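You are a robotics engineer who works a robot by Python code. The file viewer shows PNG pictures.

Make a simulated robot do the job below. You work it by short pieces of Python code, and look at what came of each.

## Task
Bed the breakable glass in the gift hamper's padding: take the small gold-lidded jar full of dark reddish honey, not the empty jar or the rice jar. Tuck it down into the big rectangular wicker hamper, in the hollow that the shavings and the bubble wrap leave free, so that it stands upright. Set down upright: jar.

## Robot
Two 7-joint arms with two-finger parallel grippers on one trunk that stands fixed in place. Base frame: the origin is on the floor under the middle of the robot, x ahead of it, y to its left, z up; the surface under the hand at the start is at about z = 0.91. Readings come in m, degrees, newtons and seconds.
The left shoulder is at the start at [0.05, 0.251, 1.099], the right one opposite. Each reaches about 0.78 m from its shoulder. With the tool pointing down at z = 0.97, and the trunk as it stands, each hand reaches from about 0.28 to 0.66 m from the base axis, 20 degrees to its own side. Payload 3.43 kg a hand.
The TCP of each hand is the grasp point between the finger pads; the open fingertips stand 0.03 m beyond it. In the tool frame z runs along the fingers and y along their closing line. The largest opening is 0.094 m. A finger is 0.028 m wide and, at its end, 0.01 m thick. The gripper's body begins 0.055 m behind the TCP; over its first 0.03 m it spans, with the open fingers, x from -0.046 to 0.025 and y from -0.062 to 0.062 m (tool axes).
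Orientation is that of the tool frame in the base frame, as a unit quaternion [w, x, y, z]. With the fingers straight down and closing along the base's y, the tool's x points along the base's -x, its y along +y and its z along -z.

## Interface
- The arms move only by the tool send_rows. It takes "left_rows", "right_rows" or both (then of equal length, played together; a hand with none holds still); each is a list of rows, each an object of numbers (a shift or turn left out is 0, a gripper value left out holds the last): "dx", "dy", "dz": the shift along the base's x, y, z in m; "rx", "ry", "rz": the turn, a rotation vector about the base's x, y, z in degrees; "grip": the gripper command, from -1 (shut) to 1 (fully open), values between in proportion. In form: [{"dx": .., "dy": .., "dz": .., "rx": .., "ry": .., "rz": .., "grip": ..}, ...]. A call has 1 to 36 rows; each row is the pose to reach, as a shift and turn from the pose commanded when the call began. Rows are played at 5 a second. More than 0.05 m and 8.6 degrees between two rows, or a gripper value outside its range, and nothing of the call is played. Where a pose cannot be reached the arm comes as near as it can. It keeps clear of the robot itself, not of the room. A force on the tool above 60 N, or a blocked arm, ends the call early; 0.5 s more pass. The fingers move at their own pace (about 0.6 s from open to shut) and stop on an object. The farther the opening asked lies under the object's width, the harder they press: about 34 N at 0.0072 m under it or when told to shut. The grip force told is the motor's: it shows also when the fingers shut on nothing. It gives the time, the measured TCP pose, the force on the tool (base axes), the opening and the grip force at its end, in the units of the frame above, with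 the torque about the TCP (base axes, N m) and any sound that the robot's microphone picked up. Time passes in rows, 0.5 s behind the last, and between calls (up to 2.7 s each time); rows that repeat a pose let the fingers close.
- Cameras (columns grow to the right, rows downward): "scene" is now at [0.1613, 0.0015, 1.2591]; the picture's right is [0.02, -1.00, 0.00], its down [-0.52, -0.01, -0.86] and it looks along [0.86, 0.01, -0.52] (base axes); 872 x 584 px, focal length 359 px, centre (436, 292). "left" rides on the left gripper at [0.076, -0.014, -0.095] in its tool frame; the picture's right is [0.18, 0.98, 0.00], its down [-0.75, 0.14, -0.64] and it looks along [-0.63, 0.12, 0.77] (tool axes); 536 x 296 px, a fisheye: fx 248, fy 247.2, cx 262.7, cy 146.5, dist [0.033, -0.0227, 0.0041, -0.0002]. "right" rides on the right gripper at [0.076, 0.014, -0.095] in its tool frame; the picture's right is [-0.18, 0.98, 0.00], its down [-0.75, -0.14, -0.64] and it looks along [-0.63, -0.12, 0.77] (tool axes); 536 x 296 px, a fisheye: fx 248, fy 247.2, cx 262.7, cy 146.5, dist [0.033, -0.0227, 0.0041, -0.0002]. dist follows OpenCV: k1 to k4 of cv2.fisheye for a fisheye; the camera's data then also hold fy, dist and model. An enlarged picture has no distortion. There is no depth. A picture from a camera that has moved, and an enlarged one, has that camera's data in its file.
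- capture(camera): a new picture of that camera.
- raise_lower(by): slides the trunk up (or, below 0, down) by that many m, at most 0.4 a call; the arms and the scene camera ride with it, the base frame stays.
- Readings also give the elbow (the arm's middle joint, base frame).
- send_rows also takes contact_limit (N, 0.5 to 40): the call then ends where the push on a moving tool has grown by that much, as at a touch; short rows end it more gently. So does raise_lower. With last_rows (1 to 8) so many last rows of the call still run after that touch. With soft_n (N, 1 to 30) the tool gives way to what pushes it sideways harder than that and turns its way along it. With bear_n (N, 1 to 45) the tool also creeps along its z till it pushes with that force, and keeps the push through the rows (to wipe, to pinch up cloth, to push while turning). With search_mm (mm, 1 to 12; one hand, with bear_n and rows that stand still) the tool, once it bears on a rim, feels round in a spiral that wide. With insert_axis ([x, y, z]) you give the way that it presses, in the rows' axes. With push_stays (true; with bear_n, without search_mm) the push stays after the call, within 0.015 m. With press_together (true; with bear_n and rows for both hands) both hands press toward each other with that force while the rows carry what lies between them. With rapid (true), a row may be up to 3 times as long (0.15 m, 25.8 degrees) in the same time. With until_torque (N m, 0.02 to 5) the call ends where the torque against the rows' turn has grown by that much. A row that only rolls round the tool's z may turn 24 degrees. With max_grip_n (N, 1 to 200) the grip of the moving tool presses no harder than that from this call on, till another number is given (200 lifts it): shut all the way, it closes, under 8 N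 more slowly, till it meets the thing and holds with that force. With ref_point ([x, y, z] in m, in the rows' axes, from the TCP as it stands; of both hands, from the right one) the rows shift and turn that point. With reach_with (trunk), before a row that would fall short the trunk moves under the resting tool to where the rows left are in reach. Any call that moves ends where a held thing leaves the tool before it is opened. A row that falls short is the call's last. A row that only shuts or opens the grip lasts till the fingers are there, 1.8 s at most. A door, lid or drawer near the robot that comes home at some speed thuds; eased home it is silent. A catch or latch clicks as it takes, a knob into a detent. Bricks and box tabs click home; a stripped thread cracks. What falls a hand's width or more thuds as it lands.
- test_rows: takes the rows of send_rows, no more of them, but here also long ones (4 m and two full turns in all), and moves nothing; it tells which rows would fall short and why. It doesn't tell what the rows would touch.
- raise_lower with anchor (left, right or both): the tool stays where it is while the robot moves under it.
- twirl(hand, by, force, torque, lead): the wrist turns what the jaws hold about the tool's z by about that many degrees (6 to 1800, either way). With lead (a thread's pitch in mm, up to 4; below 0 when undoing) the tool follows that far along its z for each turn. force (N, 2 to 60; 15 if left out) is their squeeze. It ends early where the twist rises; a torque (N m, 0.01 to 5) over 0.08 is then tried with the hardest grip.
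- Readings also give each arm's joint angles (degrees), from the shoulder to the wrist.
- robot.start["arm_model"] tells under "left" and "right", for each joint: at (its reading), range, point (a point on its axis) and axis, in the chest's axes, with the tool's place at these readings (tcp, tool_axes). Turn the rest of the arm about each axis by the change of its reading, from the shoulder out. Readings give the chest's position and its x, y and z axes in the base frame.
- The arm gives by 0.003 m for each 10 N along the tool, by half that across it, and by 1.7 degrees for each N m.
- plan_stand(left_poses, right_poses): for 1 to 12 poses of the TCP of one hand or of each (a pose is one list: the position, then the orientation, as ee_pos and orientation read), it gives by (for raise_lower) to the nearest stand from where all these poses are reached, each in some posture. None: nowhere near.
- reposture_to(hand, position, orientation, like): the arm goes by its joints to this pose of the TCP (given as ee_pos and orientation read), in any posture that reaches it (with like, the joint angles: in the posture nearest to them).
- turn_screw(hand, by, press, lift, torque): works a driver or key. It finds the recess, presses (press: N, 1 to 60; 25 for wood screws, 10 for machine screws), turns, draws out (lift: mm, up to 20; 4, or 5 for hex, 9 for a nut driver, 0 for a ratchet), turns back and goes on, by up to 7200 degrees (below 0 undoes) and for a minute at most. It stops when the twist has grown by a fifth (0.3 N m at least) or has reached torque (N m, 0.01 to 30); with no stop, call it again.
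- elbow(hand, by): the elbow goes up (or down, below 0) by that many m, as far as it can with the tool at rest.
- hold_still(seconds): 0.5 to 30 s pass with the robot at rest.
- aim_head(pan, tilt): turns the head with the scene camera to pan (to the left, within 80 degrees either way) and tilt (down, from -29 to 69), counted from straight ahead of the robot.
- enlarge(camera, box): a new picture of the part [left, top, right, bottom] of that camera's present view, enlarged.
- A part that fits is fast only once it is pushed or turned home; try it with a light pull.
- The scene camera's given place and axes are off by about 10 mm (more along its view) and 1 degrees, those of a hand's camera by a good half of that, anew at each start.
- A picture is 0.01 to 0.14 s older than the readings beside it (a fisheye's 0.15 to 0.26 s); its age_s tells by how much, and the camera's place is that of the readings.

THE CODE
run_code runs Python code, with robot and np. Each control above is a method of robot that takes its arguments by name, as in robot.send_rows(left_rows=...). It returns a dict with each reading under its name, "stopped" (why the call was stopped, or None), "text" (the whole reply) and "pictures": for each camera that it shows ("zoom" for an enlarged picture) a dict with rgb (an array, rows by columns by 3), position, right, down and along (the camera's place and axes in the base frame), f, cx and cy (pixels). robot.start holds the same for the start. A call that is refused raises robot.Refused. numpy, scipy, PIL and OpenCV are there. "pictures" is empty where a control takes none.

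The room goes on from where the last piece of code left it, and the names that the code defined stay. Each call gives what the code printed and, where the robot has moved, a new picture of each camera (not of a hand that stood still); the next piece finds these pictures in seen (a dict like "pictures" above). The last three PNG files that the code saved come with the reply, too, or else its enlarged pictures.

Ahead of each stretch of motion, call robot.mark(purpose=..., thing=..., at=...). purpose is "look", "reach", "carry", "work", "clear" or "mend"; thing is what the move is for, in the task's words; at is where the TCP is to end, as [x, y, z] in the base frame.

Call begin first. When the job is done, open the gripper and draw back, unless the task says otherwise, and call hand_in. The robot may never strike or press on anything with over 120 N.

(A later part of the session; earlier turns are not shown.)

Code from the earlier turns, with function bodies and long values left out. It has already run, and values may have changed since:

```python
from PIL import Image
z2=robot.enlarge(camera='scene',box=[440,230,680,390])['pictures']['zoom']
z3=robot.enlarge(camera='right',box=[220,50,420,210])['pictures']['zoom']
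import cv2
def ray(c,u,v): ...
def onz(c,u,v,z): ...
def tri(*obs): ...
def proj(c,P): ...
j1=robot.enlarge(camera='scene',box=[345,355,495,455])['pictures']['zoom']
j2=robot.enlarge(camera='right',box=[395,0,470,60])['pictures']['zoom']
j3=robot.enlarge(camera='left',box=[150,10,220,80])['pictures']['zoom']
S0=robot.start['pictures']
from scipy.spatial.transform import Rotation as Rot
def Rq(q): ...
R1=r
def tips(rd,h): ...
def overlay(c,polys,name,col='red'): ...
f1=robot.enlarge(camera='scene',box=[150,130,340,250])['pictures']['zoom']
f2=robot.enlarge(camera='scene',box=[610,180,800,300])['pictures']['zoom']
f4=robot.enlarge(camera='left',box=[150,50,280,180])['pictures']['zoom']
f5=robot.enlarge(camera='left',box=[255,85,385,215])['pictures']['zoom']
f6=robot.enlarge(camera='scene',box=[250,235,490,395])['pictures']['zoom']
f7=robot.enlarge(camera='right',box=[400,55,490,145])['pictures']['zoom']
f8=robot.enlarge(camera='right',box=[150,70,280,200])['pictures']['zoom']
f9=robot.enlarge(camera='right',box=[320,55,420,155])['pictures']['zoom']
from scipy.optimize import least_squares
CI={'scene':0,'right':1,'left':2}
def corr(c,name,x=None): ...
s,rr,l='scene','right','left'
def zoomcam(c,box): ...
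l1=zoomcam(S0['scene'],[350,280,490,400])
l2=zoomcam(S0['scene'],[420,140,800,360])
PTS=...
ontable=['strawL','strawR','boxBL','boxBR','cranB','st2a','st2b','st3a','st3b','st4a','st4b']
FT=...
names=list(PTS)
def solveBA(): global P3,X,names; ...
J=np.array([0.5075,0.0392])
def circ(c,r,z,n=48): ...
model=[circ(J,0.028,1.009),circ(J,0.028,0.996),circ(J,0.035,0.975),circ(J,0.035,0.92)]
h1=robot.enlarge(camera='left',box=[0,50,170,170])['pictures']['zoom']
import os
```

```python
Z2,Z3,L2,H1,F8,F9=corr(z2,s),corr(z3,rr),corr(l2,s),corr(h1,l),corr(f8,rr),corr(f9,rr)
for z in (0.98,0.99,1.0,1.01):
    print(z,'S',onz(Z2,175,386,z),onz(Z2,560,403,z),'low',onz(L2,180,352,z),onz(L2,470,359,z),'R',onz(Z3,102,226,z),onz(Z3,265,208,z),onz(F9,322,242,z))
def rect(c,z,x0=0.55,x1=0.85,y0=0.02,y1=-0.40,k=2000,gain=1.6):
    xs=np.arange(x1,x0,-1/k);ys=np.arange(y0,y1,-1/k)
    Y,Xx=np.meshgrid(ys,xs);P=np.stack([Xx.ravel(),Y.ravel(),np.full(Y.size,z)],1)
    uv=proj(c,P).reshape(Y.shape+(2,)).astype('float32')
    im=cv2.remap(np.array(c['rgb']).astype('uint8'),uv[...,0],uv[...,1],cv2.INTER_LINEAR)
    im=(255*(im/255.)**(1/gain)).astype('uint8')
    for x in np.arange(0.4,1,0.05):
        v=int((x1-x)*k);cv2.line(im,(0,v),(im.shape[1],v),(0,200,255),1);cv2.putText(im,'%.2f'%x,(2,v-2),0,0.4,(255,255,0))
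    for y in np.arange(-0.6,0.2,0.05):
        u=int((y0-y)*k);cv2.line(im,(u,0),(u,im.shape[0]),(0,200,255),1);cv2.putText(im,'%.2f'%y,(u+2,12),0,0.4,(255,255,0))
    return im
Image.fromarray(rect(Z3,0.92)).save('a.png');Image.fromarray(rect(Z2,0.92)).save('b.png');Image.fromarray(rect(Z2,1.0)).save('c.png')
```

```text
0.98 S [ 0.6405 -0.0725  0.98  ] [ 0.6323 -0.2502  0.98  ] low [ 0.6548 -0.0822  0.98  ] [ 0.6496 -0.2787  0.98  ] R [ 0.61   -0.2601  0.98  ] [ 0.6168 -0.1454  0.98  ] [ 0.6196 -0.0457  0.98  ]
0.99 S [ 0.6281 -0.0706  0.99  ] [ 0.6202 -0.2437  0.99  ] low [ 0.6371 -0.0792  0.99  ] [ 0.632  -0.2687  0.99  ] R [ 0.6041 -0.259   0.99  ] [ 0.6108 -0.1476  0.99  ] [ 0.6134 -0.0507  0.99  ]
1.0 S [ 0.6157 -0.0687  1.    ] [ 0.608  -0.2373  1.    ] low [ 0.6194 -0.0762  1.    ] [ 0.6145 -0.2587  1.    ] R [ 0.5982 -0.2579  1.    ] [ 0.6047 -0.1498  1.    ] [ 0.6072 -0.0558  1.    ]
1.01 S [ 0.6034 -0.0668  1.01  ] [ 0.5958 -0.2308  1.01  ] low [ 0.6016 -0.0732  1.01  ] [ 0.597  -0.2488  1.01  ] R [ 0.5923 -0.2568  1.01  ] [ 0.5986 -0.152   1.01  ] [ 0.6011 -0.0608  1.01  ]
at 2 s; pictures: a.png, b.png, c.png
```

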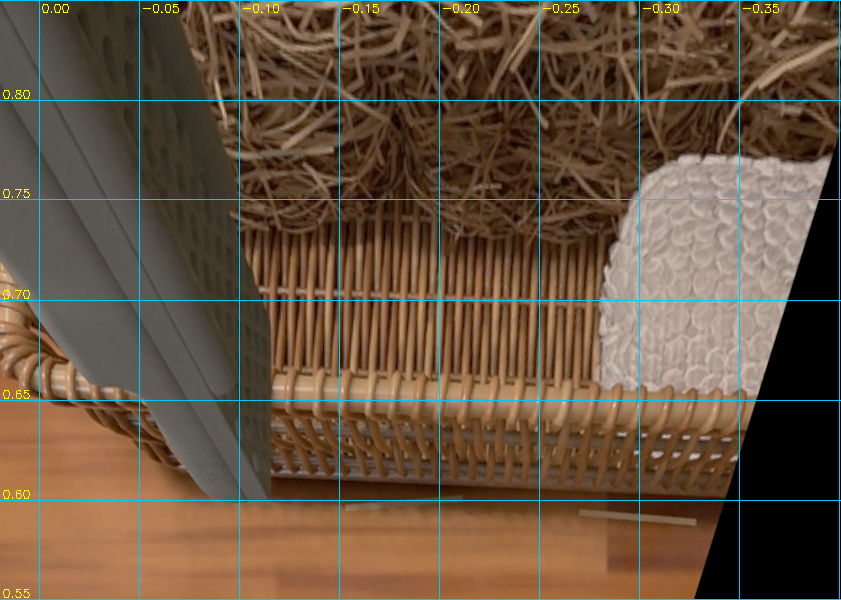

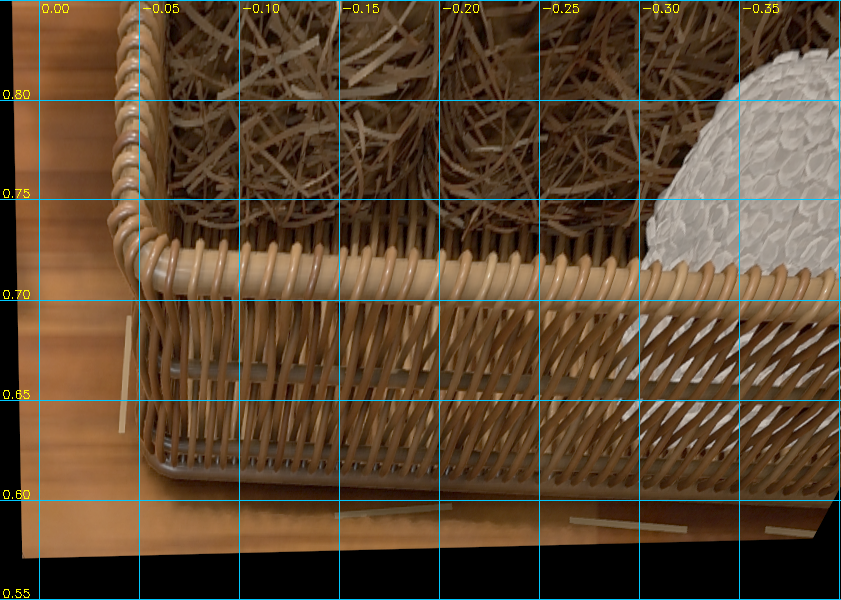

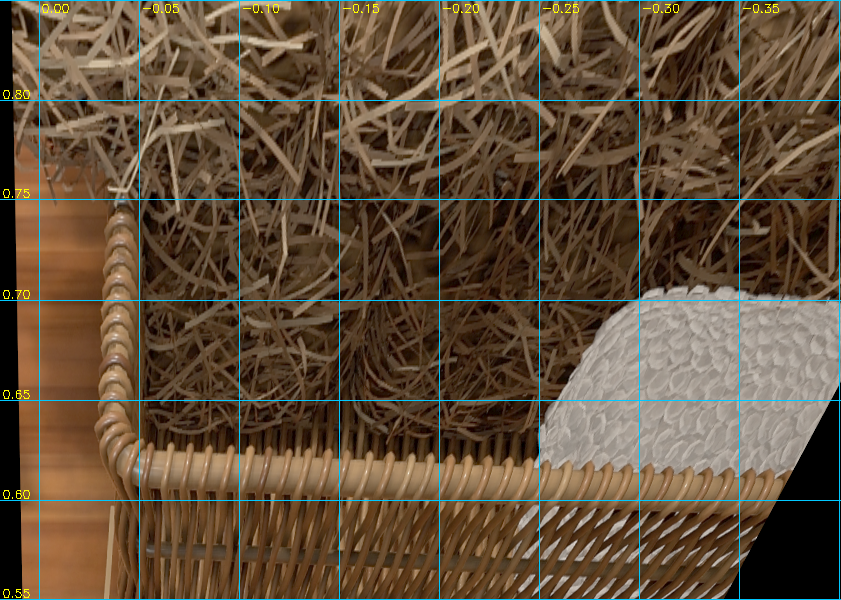

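```python
from scipy.interpolate import CubicSpline, PchipInterpolator
from scipy.spatial.transform import Slerp
Rdown=Rot.from_matrix(np.diag([-1.,1,-1]))
def ori(tilt,yaw): return Rot.from_euler('z',yaw,degrees=True)*Rot.from_euler('y',-tilt,degrees=True)*Rdown
def quat(R): q=R.as_quat();return [q[3],q[0],q[1],q[2]]
def row(p0,R0,p,R,g=None):
    d=np.array(p)-p0;rv=(R*R0.inv()).as_rotvec(degrees=True)
    o=dict(dx=float(d[0]),dy=float(d[1]),dz=float(d[2]),rx=float(rv[0]),ry=float(rv[1]),rz=float(rv[2]))
    if g is not None:o['grip']=float(g)
    return o
def cur(rd,h='right'): return np.array(rd[h+'_ee_pos']),Rot.from_matrix(Rq(rd[h+'_orientation']))
TILT=22
Rg=ori(TILT,25);Rp=ori(TILT,-2)
zg=Rg.apply([0,0,1]);zp=Rp.apply([0,0,1])
G=np.array([J[0],J[1],0.966])-zg*0.013
PL=np.array([0.666,-0.205,0.976])-zp*0.013
print(G,PL,zg)
p0,R0=cur(R1)
wp=[(G-zg*0.085,Rg),(G,Rg),(G+[0,-0.02,0.14],Rg),(PL+[0,0,0.13],Rp),(PL,Rp),(PL-zp*0.12,Rp)]
t=robot.test_rows(right_rows=[row(p0,R0,*w) for w in wp]);print(t['text'])
print(robot.plan_stand(right_poses=[list(map(float,list(p)+quat(R))) for p,R in wp])['text'])
```

```text
[0.5031 0.0371 0.9781] [ 0.6611 -0.2048  0.9881] [ 0.3395  0.1583 -0.9272]
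every row is in reach
by: 0.0
at 2 s; pictures: scene
```

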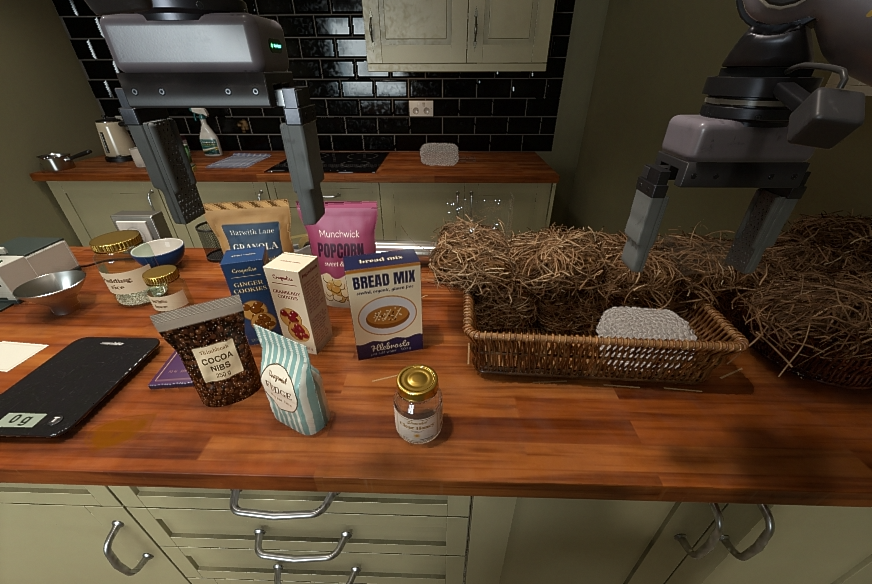

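```python
from math import comb
def bez(ctrl,n,ease=True):
    ctrl=np.array(ctrl,float);m=len(ctrl)-1
    tt=np.linspace(0,1,400);C=sum(comb(m,i)*((1-tt)**(m-i)*tt**i)[:,None]*ctrl[i] for i in range(m+1))
    L=np.r_[0,np.cumsum(np.linalg.norm(np.diff(C,axis=0),axis=1))]
    u=np.arange(1,n+1)/n
    if ease:u=u*u*(3-2*u)
    return np.stack([np.interp(u*L[-1],L,C[:,k]) for k in range(3)],1),u
def slerp(Ra,Rb,u): return Rot.from_rotvec((Rb*Ra.inv()).as_rotvec()*float(np.clip(u,0,1)))*Ra
PRE=G-zg*0.08
P,u=bez([p0,p0+[-0.01,0.10,-0.07],PRE-zg*0.07,PRE],12)
rows=[row(p0,R0,p,slerp(R0,Rg,a/0.95),1) for p,a in zip(P,u)]
t=robot.test_rows(right_rows=rows);print(t['text'])
if 'every row' in t['text']:
    robot.mark(purpose="reach",thing="small gold-lidded honey jar",at=[float(v) for v in G])
    R2=robot.send_rows(right_rows=rows);print(R2['text']);print(PRE,quat(Rg))
```

```text
every row is in reach
time_s: 4.8
left_ee_pos: [0.436, 0.1642, 1.2961]
left_orientation: [0.0, -0.001, 1.0, 0.0]
left_wrist_force: [-0.6, -0.6, -0.5]
left_moment: [-0.01, 0.04, -0.03]
left_opening: 0.0939
left_finger_force: 0.1
left_joint angles: [127.3, 27.4, -92.5, 76.9, -59.9, 111.0, -125.4]
left_elbow: [0.2687, 0.3694, 1.3717]
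right_ee_pos: [0.4762, 0.0257, 1.053]
right_orientation: [0.184, -0.213, 0.959, 0.041]
right_wrist_force: [0.1, -0.8, 1.1]
right_moment: [0.0, 0.02, -0.04]
right_opening: 0.094
right_finger_force: 0.1
right_joint angles: [99.2, 10.1, -97.0, 91.1, -99.5, 72.5, -121.5]
right_elbow: [0.3432, -0.2839, 1.254]
right joints allow a turn about the tool's z of: [320.0, -50.0]
trunk travel left (down, up): [-0.424, 0.007]
chest position: [0.0005, -0.0007, 1.2101]
chest axes: [[1.0, 0.0, 0.0], [0.0, 1.0, 0.0], [0.0, 0.0, 1.0]]
head pan, tilt: [0.9, 31.1]
[0.4759 0.0245 1.0522] [np.float64(0.18628606030868652), np.float64(-0.21246300861655967), np.float64(0.9583586996803407), np.float64(0.041298625295216614)]
at 5 s; pictures: scene, right
```

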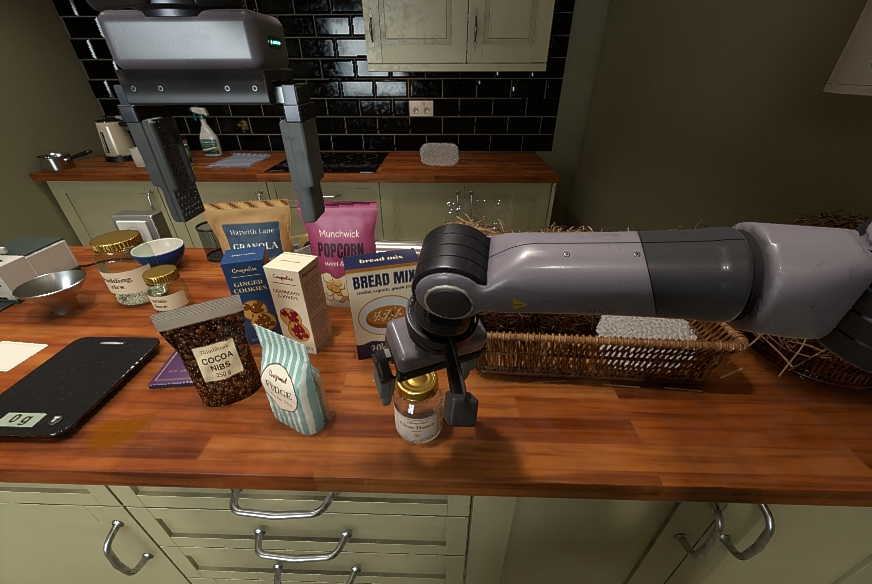

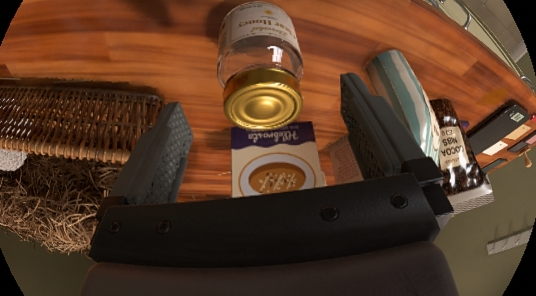

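```python
S2=dict(seen)
k1=robot.enlarge(camera='right',box=[180,0,340,160])['pictures']['zoom']
overlay(corr(k1,rr),model,'a.png')
k2=robot.enlarge(camera='scene',box=[340,310,530,450])['pictures']['zoom']
p,R=cur(R2)
def boxpolys(lo,hi):
    (a,b,c),(d,e,f)=lo,hi
    return [np.array(q) for q in ([(a,b,c),(d,b,c),(d,e,c),(a,e,c)],[(a,b,f),(d,b,f),(d,e,f),(a,e,f)],[(a,b,c),(a,b,f),(a,e,f),(a,e,c)],[(d,b,c),(d,b,f),(d,e,f),(d,e,c)])]
overlay(corr(k2,s),[p+R.apply(q) for q in boxpolys((0.074,0.012,-0.097),(0.078,0.016,-0.093))+boxpolys((-0.046,-0.062,-0.085),(0.025,0.062,-0.055))],'b.png')
k3=robot.enlarge(camera='right',box=[0,60,190,250])['pictures']['zoom']
overlay(k3,[],'c.png')
```

```text
at 5 s; pictures: a.png, b.png, c.png
```

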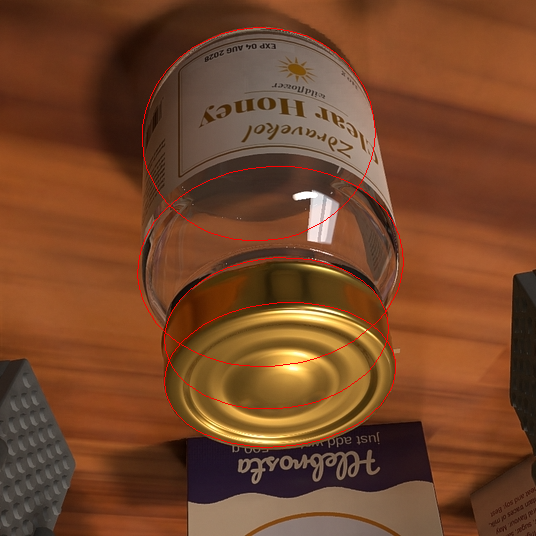

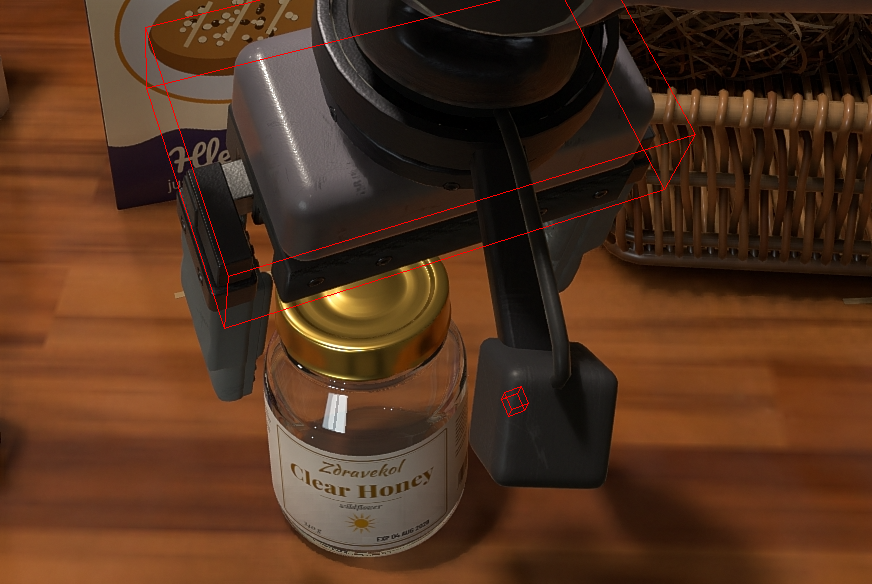

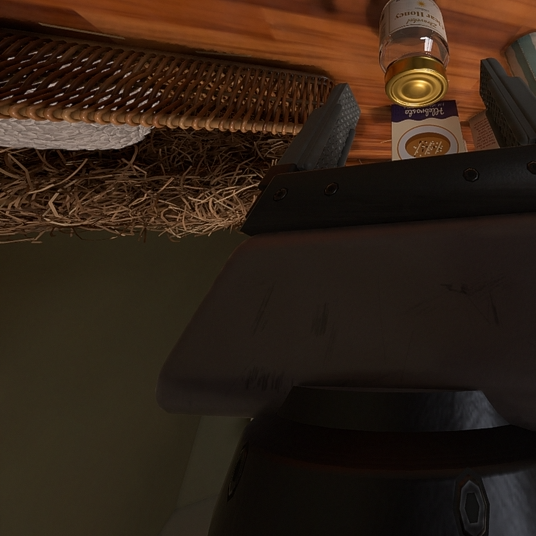

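```python
p0,R0=cur(R2)
P,u=bez([p0,G],6)
rows=[row(p0,R0,p,slerp(R0,Rg,a),1) for p,a in zip(P,u)]
rows+= [dict(rows[-1],grip=-1),dict(rows[-1],grip=-1)]
robot.mark(purpose="reach",thing="small gold-lidded honey jar",at=[float(v) for v in G])
R3=robot.send_rows(right_rows=rows,max_grip_n=25);print(R3['text'])
```

```text
time_s: 8.1
left_ee_pos: [0.436, 0.1642, 1.2961]
left_orientation: [0.0, -0.001, 1.0, 0.0]
left_wrist_force: [-0.7, -1.0, 0.3]
left_mean force: [0.09, 0.09, -0.03]
left_moment: [0.01, -0.02, 0.01]
left_opening: 0.0939
left_finger_force: 0.1
left_joint angles: [127.3, 27.4, -92.5, 76.9, -59.8, 111.0, -125.4]
left_elbow: [0.2687, 0.3694, 1.3717]
right_ee_pos: [0.5028, 0.0361, 0.9786]
right_orientation: [0.187, -0.212, 0.958, 0.04]
right_wrist_force: [0.5, 0.5, -0.3]
right_mean force: [-0.15, 0.19, 0.07]
right_moment: [0.0, -0.05, -0.02]
right_opening: 0.0689
right_finger_force: 20.2
right_joint angles: [91.3, 5.8, -101.9, 81.6, -105.6, 65.4, -123.8]
right_elbow: [0.3465, -0.2626, 1.2125]
right joints allow a turn about the tool's z of: [330.0, -50.0]
trunk travel left (down, up): [-0.424, 0.007]
chest position: [0.0005, -0.0007, 1.2101]
chest axes: [[1.0, 0.0, 0.0], [0.0, 1.0, 0.0], [0.0, 0.0, 1.0]]
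head pan, tilt: [0.9, 31.1]
at 8 s; pictures: scene, right
```

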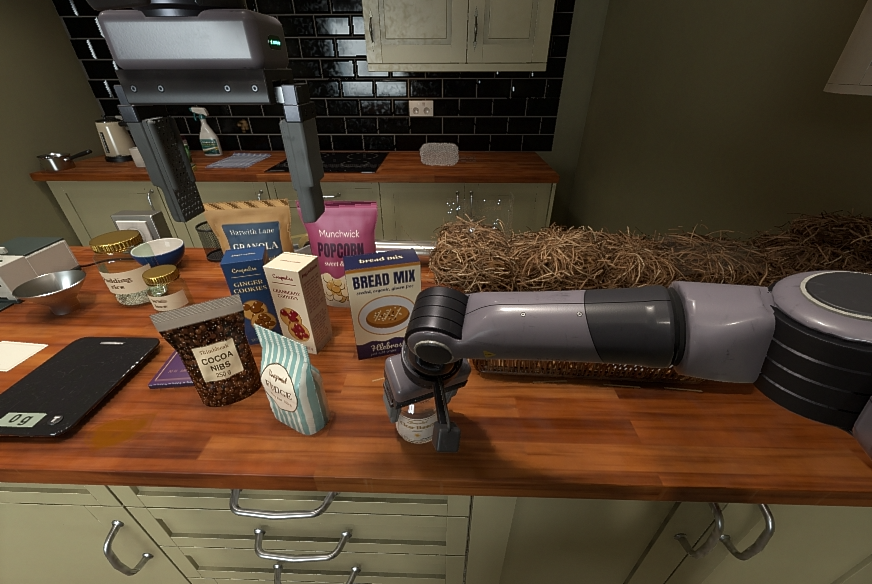

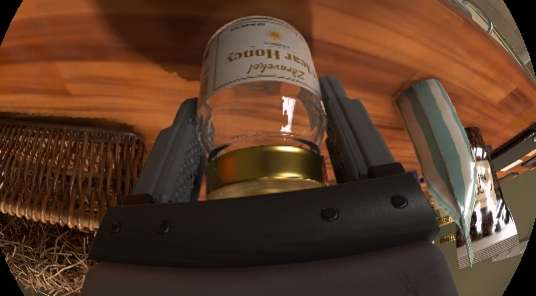

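```python
S3=dict(seen)
def gray(c): return np.log(cv2.cvtColor(np.array(c['rgb']).astype('uint8'),cv2.COLOR_RGB2GRAY).astype('float32')+8)
def sweep(ref,others,xs,win=21,blur=1.5):
    g=cv2.GaussianBlur(gray(ref),(0,0),blur);H,W=g.shape
    U,V=np.meshgrid(np.arange(W),np.arange(H))
    D=ref['along']+((U-ref['cx'])/ref['f'])[...,None]*ref['right']+((V-ref['cy'])/ref['f'])[...,None]*ref['down']
    bf=lambda a:cv2.boxFilter(a,-1,(win,win))
    mg=bf(g);vg=bf(g*g)-mg*mg;S=[];gs=[gray(o) for o in others]
    for x in xs:
        P=ref['position']+D*((x-ref['position'][0])/D[...,:1]);sc=0
        for o,go in zip(others,gs):
            uv=proj(o,P.reshape(-1,3)).reshape(H,W,2).astype('float32')
            w=cv2.remap(go,uv[...,0],uv[...,1],cv2.INTER_LINEAR);mw=bf(w)
            sc=sc+(bf(w*g)-mw*mg)/np.sqrt(np.maximum(vg,1e-4)*np.maximum(bf(w*w)-mw*mw,1e-4))
        S.append(sc/len(others))
    S=np.array(S);k=S.argmax(0);xb=xs[k]
    return ref['position']+D*((xb[...,None]-ref['position'][0])/D[...,:1]),S.max(0)
PC,sc=sweep(Z2,[corr(S0['scene'],s)],np.arange(0.58,0.92,0.004),win=31,blur=2)
PC2,sc2=sweep(Z2,[Z3],np.arange(0.58,0.92,0.003),win=31,blur=1.5)
im=np.full((600,800,3),255,'uint8')
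for pc,m,col in((PC,sc>0.7,(255,0,0)),(PC2,sc2>0.65,(0,0,255))):
    q=pc[m];q=q[(q[:,1]<-0.14)&(q[:,1]>-0.26)]
    uu=((q[:,0]-0.55)*2000).astype(int);vv=((1.18-q[:,2])*2000).astype(int);ok=(uu>=0)&(uu<800)&(vv>=0)&(vv<600)
    im[vv[ok],uu[ok]]=col
for x in np.arange(0.55,0.95,0.05):u_=int((x-0.55)*2000);cv2.line(im,(u_,0),(u_,600),(180,180,180));cv2.putText(im,'%.2f'%x,(u_,12),0,0.4,(0,0,0))
for z in np.arange(0.9,1.18,0.05):v_=int((1.18-z)*2000);cv2.line(im,(0,v_),(800,v_),(180,180,180));cv2.putText(im,'%.2f'%z,(0,v_),0,0.4,(0,0,0))
Image.fromarray(im).save('a.png')
T0=np.array([0.666,-0.21])
m2=[circ(T0,0.035,0.921),circ(T0,0.035,0.985)]
overlay(Z3,m2,'b.png')
k4=robot.enlarge(camera='right',box=[160,0,370,210])['pictures']['zoom']
overlay(corr(k4,rr),model,'c.png')
```

```text
at 8 s; pictures: a.png, b.png, c.png
```

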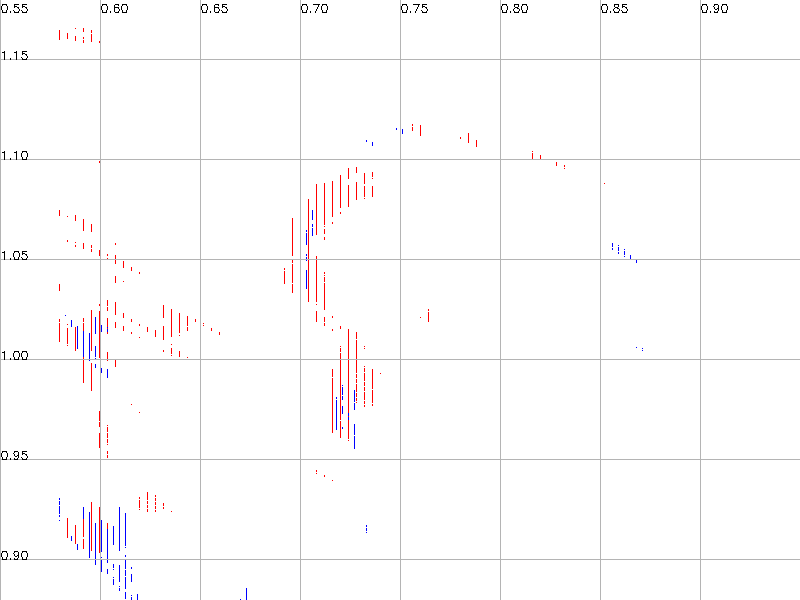

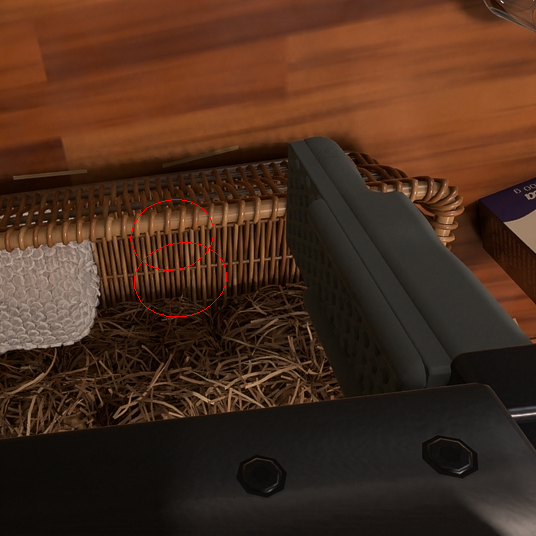

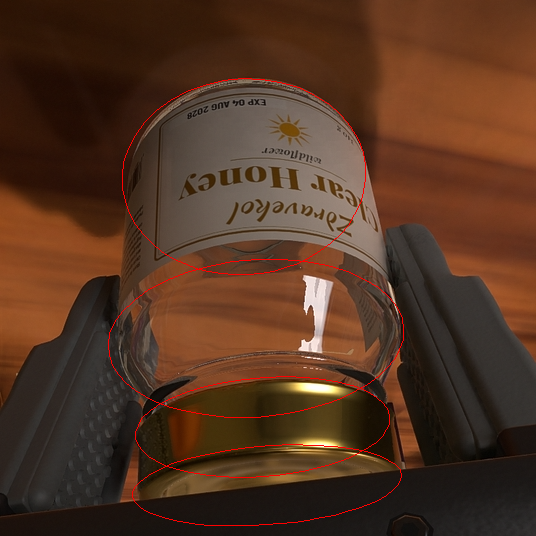

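```python
p0,R0=cur(R3)
jb_tool=R0.inv().apply(np.array([J[0],J[1],0.911])-p0);jb_tool[1]=0
up_tool=R0.inv().apply([0,0,1]);print(jb_tool,up_tool)
Rp=Rot.from_euler('z',-27,degrees=True)*R0
def tcp_for(b,R): return np.array(b)-R.apply(jb_tool)
AB=tcp_for([0.646,-0.205,1.05],Rp)
P,u=bez([p0,p0+[0,-0.003,0.15],AB+[-0.07,0.0,0.07],AB],16)
rows=[row(p0,R0,p,slerp(R0,Rp,(a-0.08)/0.85)) for p,a in zip(P,u)]
print(np.array([p+slerp(R0,Rp,(a-0.08)/0.85).apply(jb_tool) for p,a in zip(P,u)]))
t=robot.test_rows(right_rows=rows);print(t['text'])
if 'every row' in t['text']:
    robot.mark(purpose="carry",thing="small gold-lidded honey jar",at=[float(v) for v in tcp_for([0.662,-0.205,0.921],Rp)])
    R4=robot.send_rows(right_rows=rows);print(R4['text']);print(AB,quat(Rp))
```

```text
[0.0202 0.     0.0647] [-0.3755 -0.0026 -0.9268]
[[ 0.5079  0.0381  0.9153]
 [ 0.5082  0.037   0.9273]
 [ 0.5092  0.0332  0.9456]
 [ 0.5118  0.0245  0.9682]
 [ 0.5163  0.0097  0.9926]
 [ 0.5231 -0.0112  1.0162]
 [ 0.5322 -0.037   1.0372]
 [ 0.5433 -0.0662  1.0546]
 [ 0.5562 -0.0968  1.0676]
 [ 0.5707 -0.127   1.076 ]
 [ 0.5866 -0.155   1.0793]
 [ 0.6034 -0.1784  1.0772]
 [ 0.62   -0.1947  1.0703]
 [ 0.634  -0.2027  1.0608]
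 [ 0.6429 -0.2048  1.053 ]
 [ 0.646  -0.205   1.05  ]]
every row is in reach
time_s: 10.2
left_ee_pos: [0.436, 0.1642, 1.2961]
left_orientation: [0.0, -0.001, 1.0, 0.0]
left_wrist_force: [-0.2, 0.0, 0.4]
left_moment: [0.0, -0.02, 0.0]
left_opening: 0.0939
left_finger_force: 0.1
left_joint angles: [127.3, 27.4, -92.5, 76.9, -59.9, 111.0, -125.4]
left_elbow: [0.2687, 0.3694, 1.3717]
right_ee_pos: [0.5265, -0.0323, 1.1005]
right_orientation: [0.191, -0.129, 0.973, 0.022]
right_wrist_force: [-0.5, 0.5, 0.5]
right_moment: [-0.01, 0.0, 0.0]
right_opening: 0.0467
right_finger_force: 0.0
right_joint angles: [103.0, 15.5, -94.7, 85.0, -95.7, 77.3, -124.1]
right_elbow: [0.3366, -0.3121, 1.2766]
right joints allow a turn about the tool's z of: [300.0, -40.0]
trunk travel left (down, up): [-0.424, 0.007]
chest position: [0.0005, -0.0007, 1.2101]
chest axes: [[1.0, -0.0001, 0.0], [0.0001, 1.0, 0.0], [0.0, 0.0, 1.0]]
head pan, tilt: [0.9, 31.1]
stopped in row 7 (right hand): the held thing left the tool; the commanded pose is now the measured one
[ 0.6404 -0.2046  1.1176] [np.float64(0.19124013547794194), np.float64(0.01750456449389609), np.float64(0.981375632316888), np.float64(-0.004761207712950667)]
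at 10 s; pictures: scene, right
```

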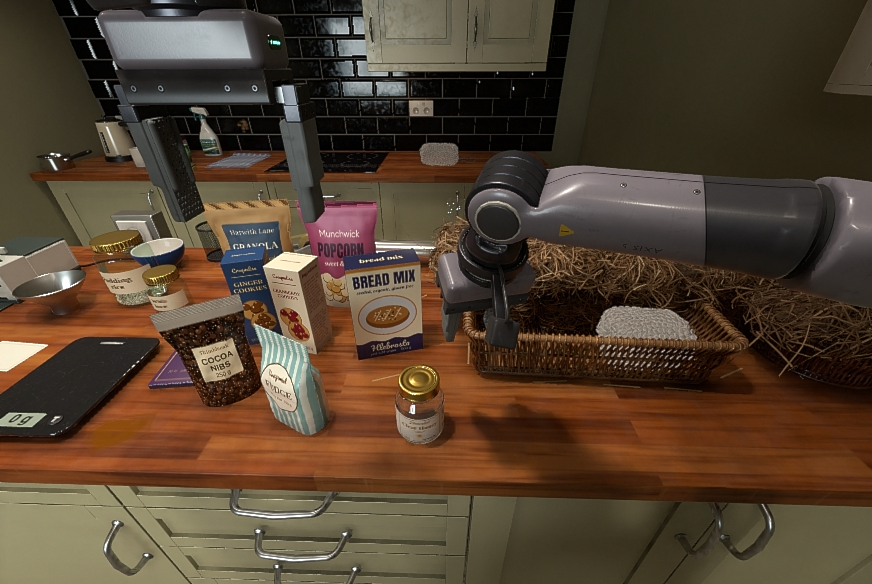

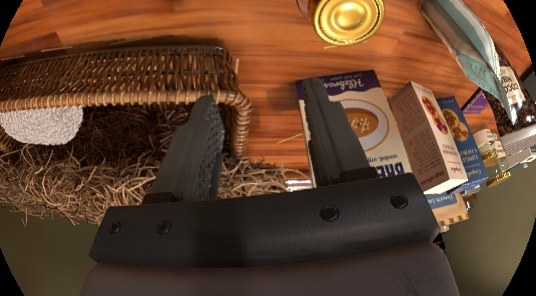

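```python
S4=dict(seen)
m1=robot.enlarge(camera='scene',box=[345,355,495,455])['pictures']['zoom']
m2_=robot.enlarge(camera='right',box=[280,0,400,90])['pictures']['zoom']
overlay(corr(m1,s),model,'a.png');overlay(corr(m2_,rr),model,'b.png')
m3=robot.enlarge(camera='right',box=[140,60,380,220])['pictures']['zoom']
overlay(m3,[],'c.png')
print({k:v for k,v in R4.items() if k not in('pictures','text')})
```

```text
{'stopped': 'stopped in row 7 (right hand): the held thing left the tool; the commanded pose is now the measured one', 'time_s': 10.2, 'left_ee_pos': [0.436, 0.1642, 1.2961], 'left_orientation': [0.0, -0.001, 1.0, 0.0], 'left_wrist_force': [-0.2, 0.0, 0.4], 'left_moment': [0.0, -0.02, 0.0], 'left_opening': 0.0939, 'left_finger_force': 0.1, 'left_joint angles': [127.3, 27.4, -92.5, 76.9, -59.9, 111.0, -125.4], 'left_elbow': [0.2687, 0.3694, 1.3717], 'right_ee_pos': [0.5265, -0.0323, 1.1005], 'right_orientation': [0.191, -0.129, 0.973, 0.022], 'right_wrist_force': [-0.5, 0.5, 0.5], 'right_moment': [-0.01, 0.0, 0.0], 'right_opening': 0.0467, 'right_finger_force': 0.0, 'right_joint angles': [103.0, 15.5, -94.7, 85.0, -95.7, 77.3, -124.1], 'right_elbow': [0.3366, -0.3121, 1.2766], "right joints allow a turn about the tool's z of": [300.0, -40.0], 'trunk travel left (down, up)': [-0.424, 0.007], 'chest position': [0.0005, -0.0007, 1.2101], 'chest axes': [[1.0, -0.0001, 0.0], [0.0001, 1.0, 0.0], [0.0, 0.0, 1.0]], 'head pan, tilt': [0.9, 31.1], 'stopped in row 7 (right hand)': 'the held thing left the tool; the commanded pose is now the measured one'}
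at 12 s; pictures: a.png, b.png, c.png
```

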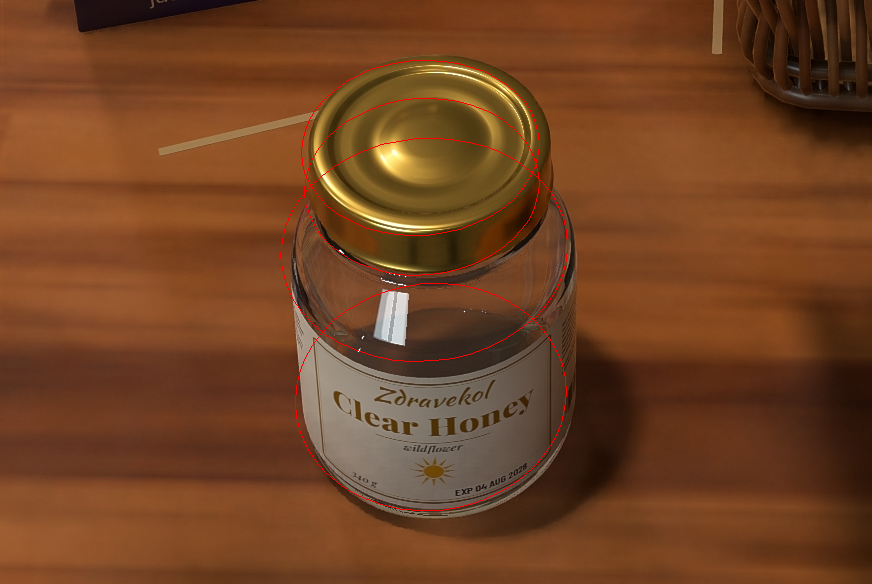

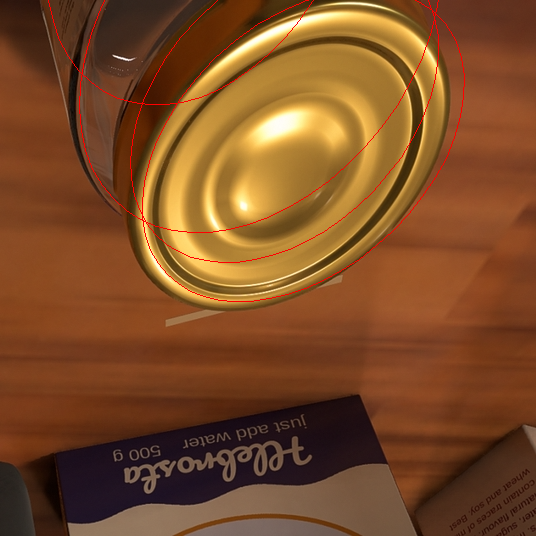

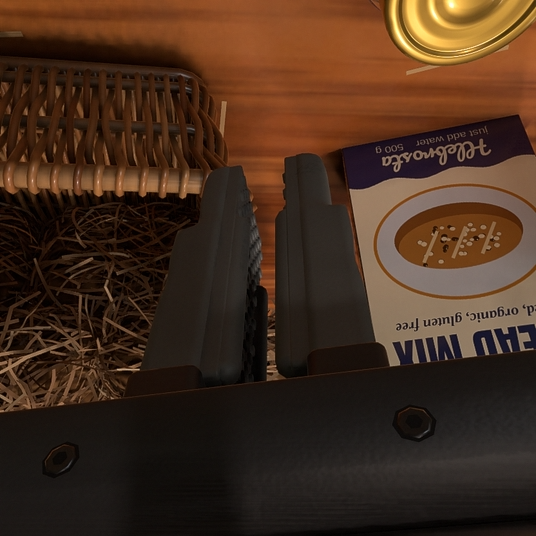

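```python
print(tri((corr(m1,s),430,141),(corr(m2_,rr),290,160)), onz(corr(m1,s),430,141,1.0095))
J=np.array([0.5072,0.0369])
model=[circ(J,0.028,1.009),circ(J,0.028,0.996),circ(J,0.035,0.97),circ(J,0.035,0.92)]
Rg=ori(20,22);zg=Rg.apply([0,0,1])
G=np.array([J[0],J[1],0.958])-zg*0.011
p0,R0=cur(R4)
P,u=bez([p0,G-zg*0.135+[0,0.012,0],G-zg*0.115,G-zg*0.07,G],16)
rs=[slerp(R0,Rg,a/0.55) for a in u]
print(np.array([Rg.inv().apply(p-G) for p in P]))
rows=[row(p0,R0,p,R,1) for p,R in zip(P,rs)]
rows+=[dict(rows[-1],grip=-1)]*3
t=robot.test_rows(right_rows=rows);print(t['text'])
Rp_=ori(20,-2)
print(robot.test_rows(right_rows=[row(p0,R0,[0.642,-0.205,1.11],Rp_),row(p0,R0,[0.66,-0.205,0.975],Rp_)])['text'])
```

```text
(array([0.5047, 0.0363, 1.012 ]), [0.0006720595814068034, 0.0006720595814066824]) [0.5079 0.037  1.0095]
[[-0.0403 -0.0694 -0.1258]
 [-0.0378 -0.0639 -0.1263]
 [-0.0338 -0.0552 -0.1269]
 [-0.0285 -0.0441 -0.1272]
 [-0.022  -0.0311 -0.1266]
 [-0.0143 -0.0171 -0.1233]
 [-0.0069 -0.0055 -0.1131]
 [-0.0027 -0.0008 -0.0964]
 [-0.001   0.0002 -0.0785]
 [-0.0004  0.0002 -0.0611]
 [-0.0001  0.0001 -0.0448]
 [-0.      0.     -0.0302]
 [-0.      0.     -0.0178]
 [-0.      0.     -0.0083]
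 [-0.      0.     -0.0022]
 [ 0.      0.      0.    ]]
every row is in reach
every row is in reach
at 12 s; pictures: scene, right
```

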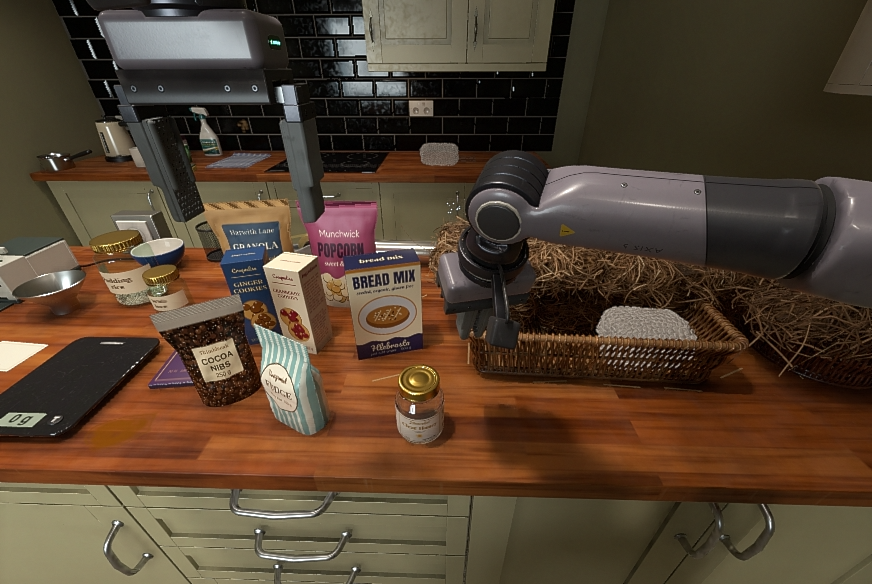

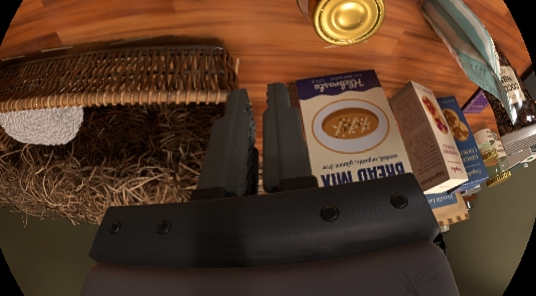

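```python
robot.mark(purpose="mend",thing="small gold-lidded honey jar",at=[float(v) for v in G])
R5=robot.send_rows(right_rows=rows,max_grip_n=200)
def show(rd):
    print('\n'.join(x for x in rd['text'].split('\n') if not x.startswith(('left_','chest','head','trunk'))))
show(R5);print(G)
```

```text
time_s: 16.1
right_ee_pos: [0.5035, 0.0354, 0.9693]
right_orientation: [0.172, -0.188, 0.966, 0.035]
right_wrist_force: [0.2, -1.2, 0.3]
right_mean force: [0.12, -0.38, 0.73]
right_moment: [0.02, 0.0, -0.01]
right_opening: 0.0714
right_finger_force: 34.0
right_joint angles: [90.1, 4.8, -102.0, 79.4, -104.8, 66.5, -122.2]
right_elbow: [0.3473, -0.2571, 1.2044]
right joints allow a turn about the tool's z of: [320.0, -50.0]
[0.5037 0.0355 0.9683]
at 16 s; pictures: scene, right
```

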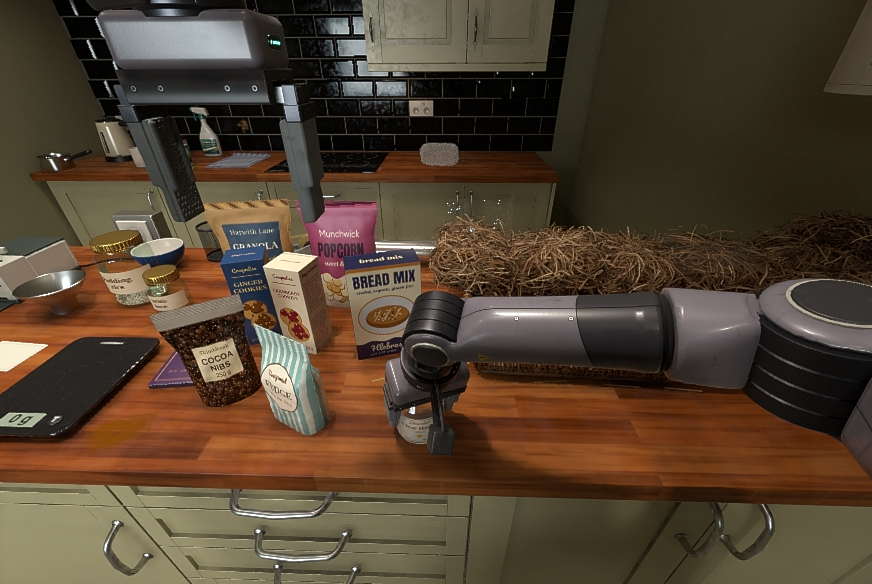

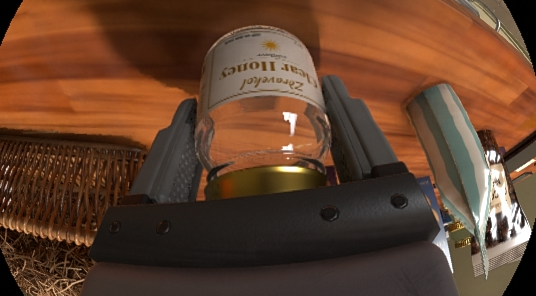

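```python
S5=dict(seen)
n0=robot.enlarge(camera='right',box=[160,0,370,210])['pictures']['zoom']
p5,Rr5=cur(R5)
robot.mark(purpose="carry",thing="small gold-lidded honey jar",at=[0.659,-0.205,0.979])
R6=robot.send_rows(right_rows=[dict(dz=z,grip=-1) for z in (0.002,0.005,0.009,0.012,0.012,0.012)]);show(R6)
n1=robot.enlarge(camera='right',box=[160,0,370,210])['pictures']['zoom']
Image.fromarray(np.hstack([n0['rgb'],n1['rgb']]).astype('uint8')).save('a.png')
```

```text
time_s: 17.5
right_ee_pos: [0.504, 0.036, 0.9817]
right_orientation: [0.171, -0.188, 0.966, 0.036]
right_wrist_force: [1.2, 0.5, -2.1]
right_mean force: [0.13, 0.03, -1.81]
right_moment: [-0.01, -0.01, -0.01]
right_opening: 0.0714
right_finger_force: 33.8
right_joint angles: [91.3, 4.8, -101.1, 79.7, -103.7, 67.6, -122.6]
right_elbow: [0.3449, -0.2577, 1.2131]
right joints allow a turn about the tool's z of: [320.0, -50.0]
at 18 s; pictures: scene, right, a.png
```

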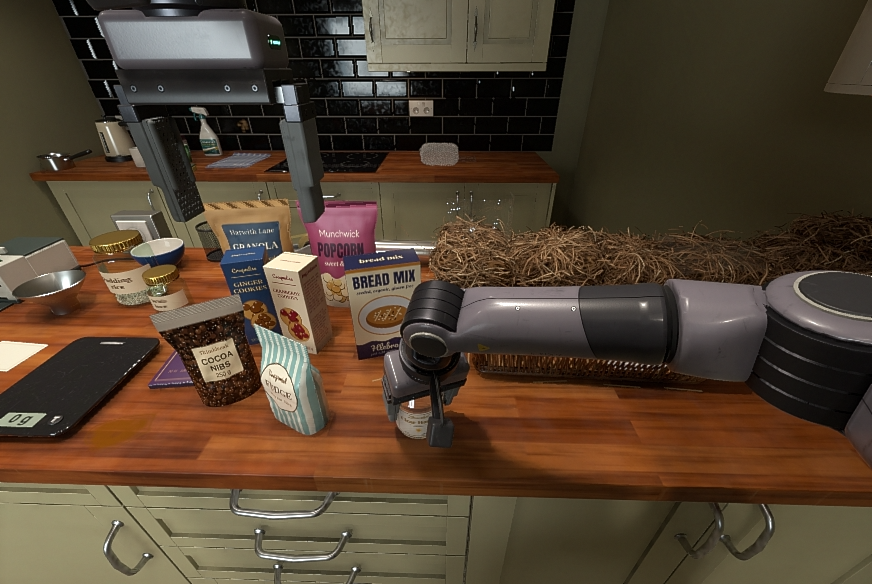

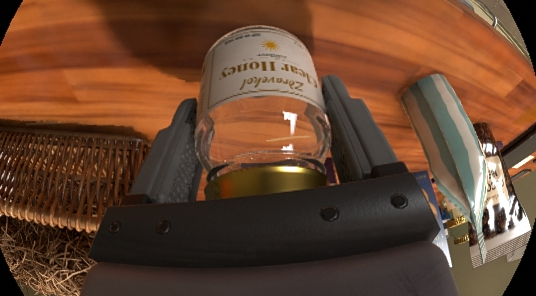

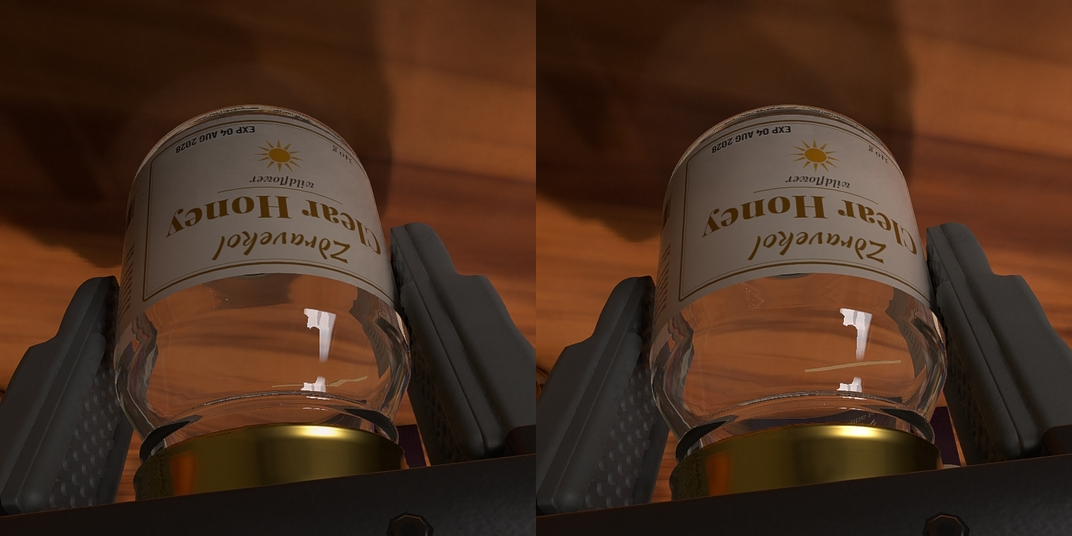

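```python
jb_tool=Rr5.inv().apply(np.array([J[0],J[1],0.911])-p5);jb_tool[1]=0
up_tool=Rr5.inv().apply([0,0,1]);print(jb_tool,up_tool)
p0,R0=cur(R6)
Rp=Rot.from_euler('z',-24,degrees=True)*Rr5
AB=tcp_for([0.646,-0.205,1.05],Rp)
P,u=bez([p0,p0+[0,-0.003,0.14],AB+[-0.07,0.0,0.065],AB],18)
rs=[slerp(R0,Rp,(a-0.05)/0.88) for a in u]
rows=[row(p0,R0,p,R,-1) for p,R in zip(P,rs)]
print(np.array([p+R.apply(jb_tool) for p,R in zip(P,rs)]))
t=robot.test_rows(right_rows=rows);print(t['text'])
if 'every row' in t['text']:
    robot.mark(purpose="carry",thing="small gold-lidded honey jar",at=[float(v) for v in tcp_for([0.663,-0.205,0.921],Rp)])
    R7=robot.send_rows(right_rows=rows);show(R7);print(AB,quat(Rp))
```

```text
[0.0164 0.     0.0561] [-0.3457  0.003  -0.9383]
[[ 0.5075  0.0376  0.9267]
 [ 0.5077  0.0368  0.9361]
 [ 0.5084  0.034   0.9505]
 [ 0.5102  0.0277  0.9687]
 [ 0.5136  0.0167  0.9888]
 [ 0.5186  0.0007  1.009 ]
 [ 0.5255 -0.0197  1.0276]
 [ 0.5341 -0.0435  1.0439]
 [ 0.5442 -0.0695  1.0573]
 [ 0.5556 -0.0963  1.0675]
 [ 0.5683 -0.1228  1.0743]
 [ 0.5819 -0.1477  1.0775]
 [ 0.5964 -0.1696  1.0771]
 [ 0.6112 -0.187   1.073 ]
 [ 0.6251 -0.1983  1.066 ]
 [ 0.6364 -0.2036  1.0582]
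 [ 0.6436 -0.2049  1.0522]
 [ 0.646  -0.205   1.05  ]]
every row is in reach
time_s: 21.6
right_ee_pos: [0.6413, -0.2046, 1.1072]
right_orientation: [0.173, 0.014, 0.985, -0.002]
right_wrist_force: [0.1, 0.2, -1.7]
right_moment: [-0.01, 0.0, 0.0]
right_opening: 0.0714
right_finger_force: 33.8
right_joint angles: [100.3, 22.7, -94.2, 56.9, -93.6, 78.9, -143.4]
right_elbow: [0.3272, -0.3437, 1.2588]
right joints allow a turn about the tool's z of: [310.0, -20.0]
[ 0.642  -0.205   1.1083] [np.float64(0.17557896952188096), np.float64(0.016956803980194002), np.float64(0.9843181208628099), np.float64(-0.001526172178580365)]
at 22 s; pictures: scene, right
```

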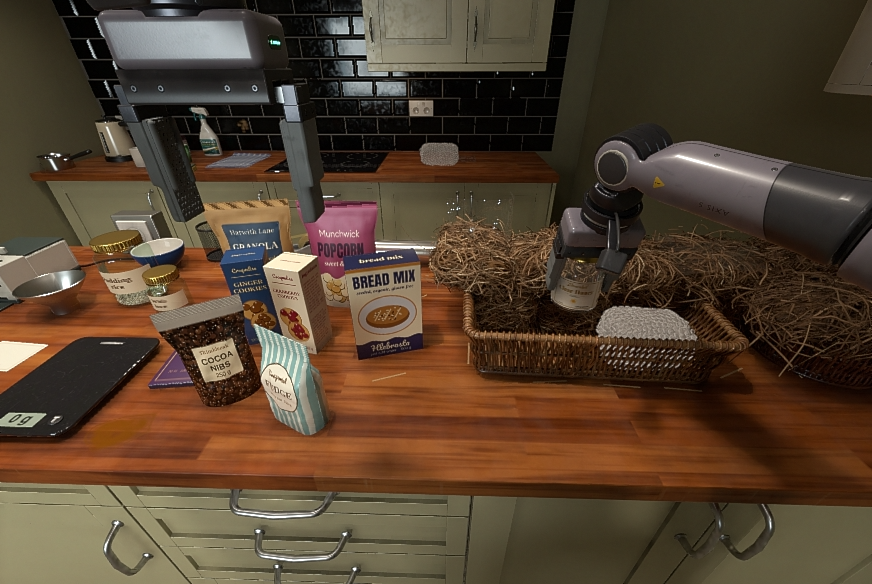

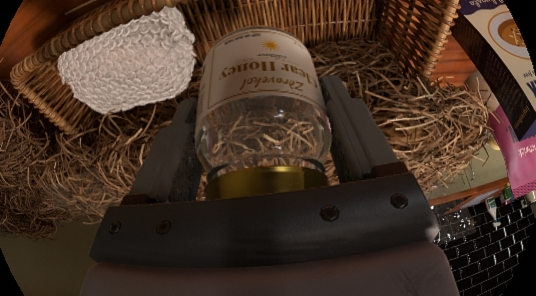

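```python
S7=dict(seen)
o1=robot.enlarge(camera='right',box=[130,0,400,150])['pictures']['zoom'];O1=corr(o1,rr)
o2=robot.enlarge(camera='scene',box=[480,235,720,395])['pictures']['zoom'];O2=corr(o2,s)
T0=np.array([0.663,-0.2])
overlay(O1,[circ(T0,0.036,0.921)],'a.png')
p,R=cur(R7);b=p+R.apply(jb_tool);print(b,R.apply(up_tool))
overlay(O2,[circ(b,0.035,b[2]+0.009),circ(b,0.028,b[2]+0.085),circ(T0,0.036,0.921)],'b.png')
C7=corr(S7['right'],rr)
for z in (0.95,0.97,0.99,1.0): print(z,onz(C7,195,40,z),onz(C7,193,70,z),onz(Z3,100,290,z))
print('rim',onz(C7,120,12,1.012),onz(C7,60,42,1.012))
Image.fromarray(np.vstack([rect(O1,0.92,x1=0.78,x0=0.59),rect(Z3,0.92,x1=0.78,x0=0.59)])).save('c.png')
```

```text
[ 0.645  -0.2047  1.0489] [0.0053 0.0019 1.    ]
0.95 [ 0.6743 -0.2721  0.95  ] [ 0.7136 -0.2912  0.95  ] [ 0.6888 -0.2767  0.95  ]
0.97 [ 0.6622 -0.2644  0.97  ] [ 0.6979 -0.2818  0.97  ] [ 0.6738 -0.2738  0.97  ]
0.99 [ 0.65   -0.2567  0.99  ] [ 0.6822 -0.2723  0.99  ] [ 0.6588 -0.2709  0.99  ]
1.0 [ 0.6439 -0.2528  1.    ] [ 0.6743 -0.2676  1.    ] [ 0.6513 -0.2694  1.    ]
rim [ 0.592  -0.2902  1.012 ] [ 0.5891 -0.3572  1.012 ]
at 22 s; pictures: a.png, b.png, c.png
```

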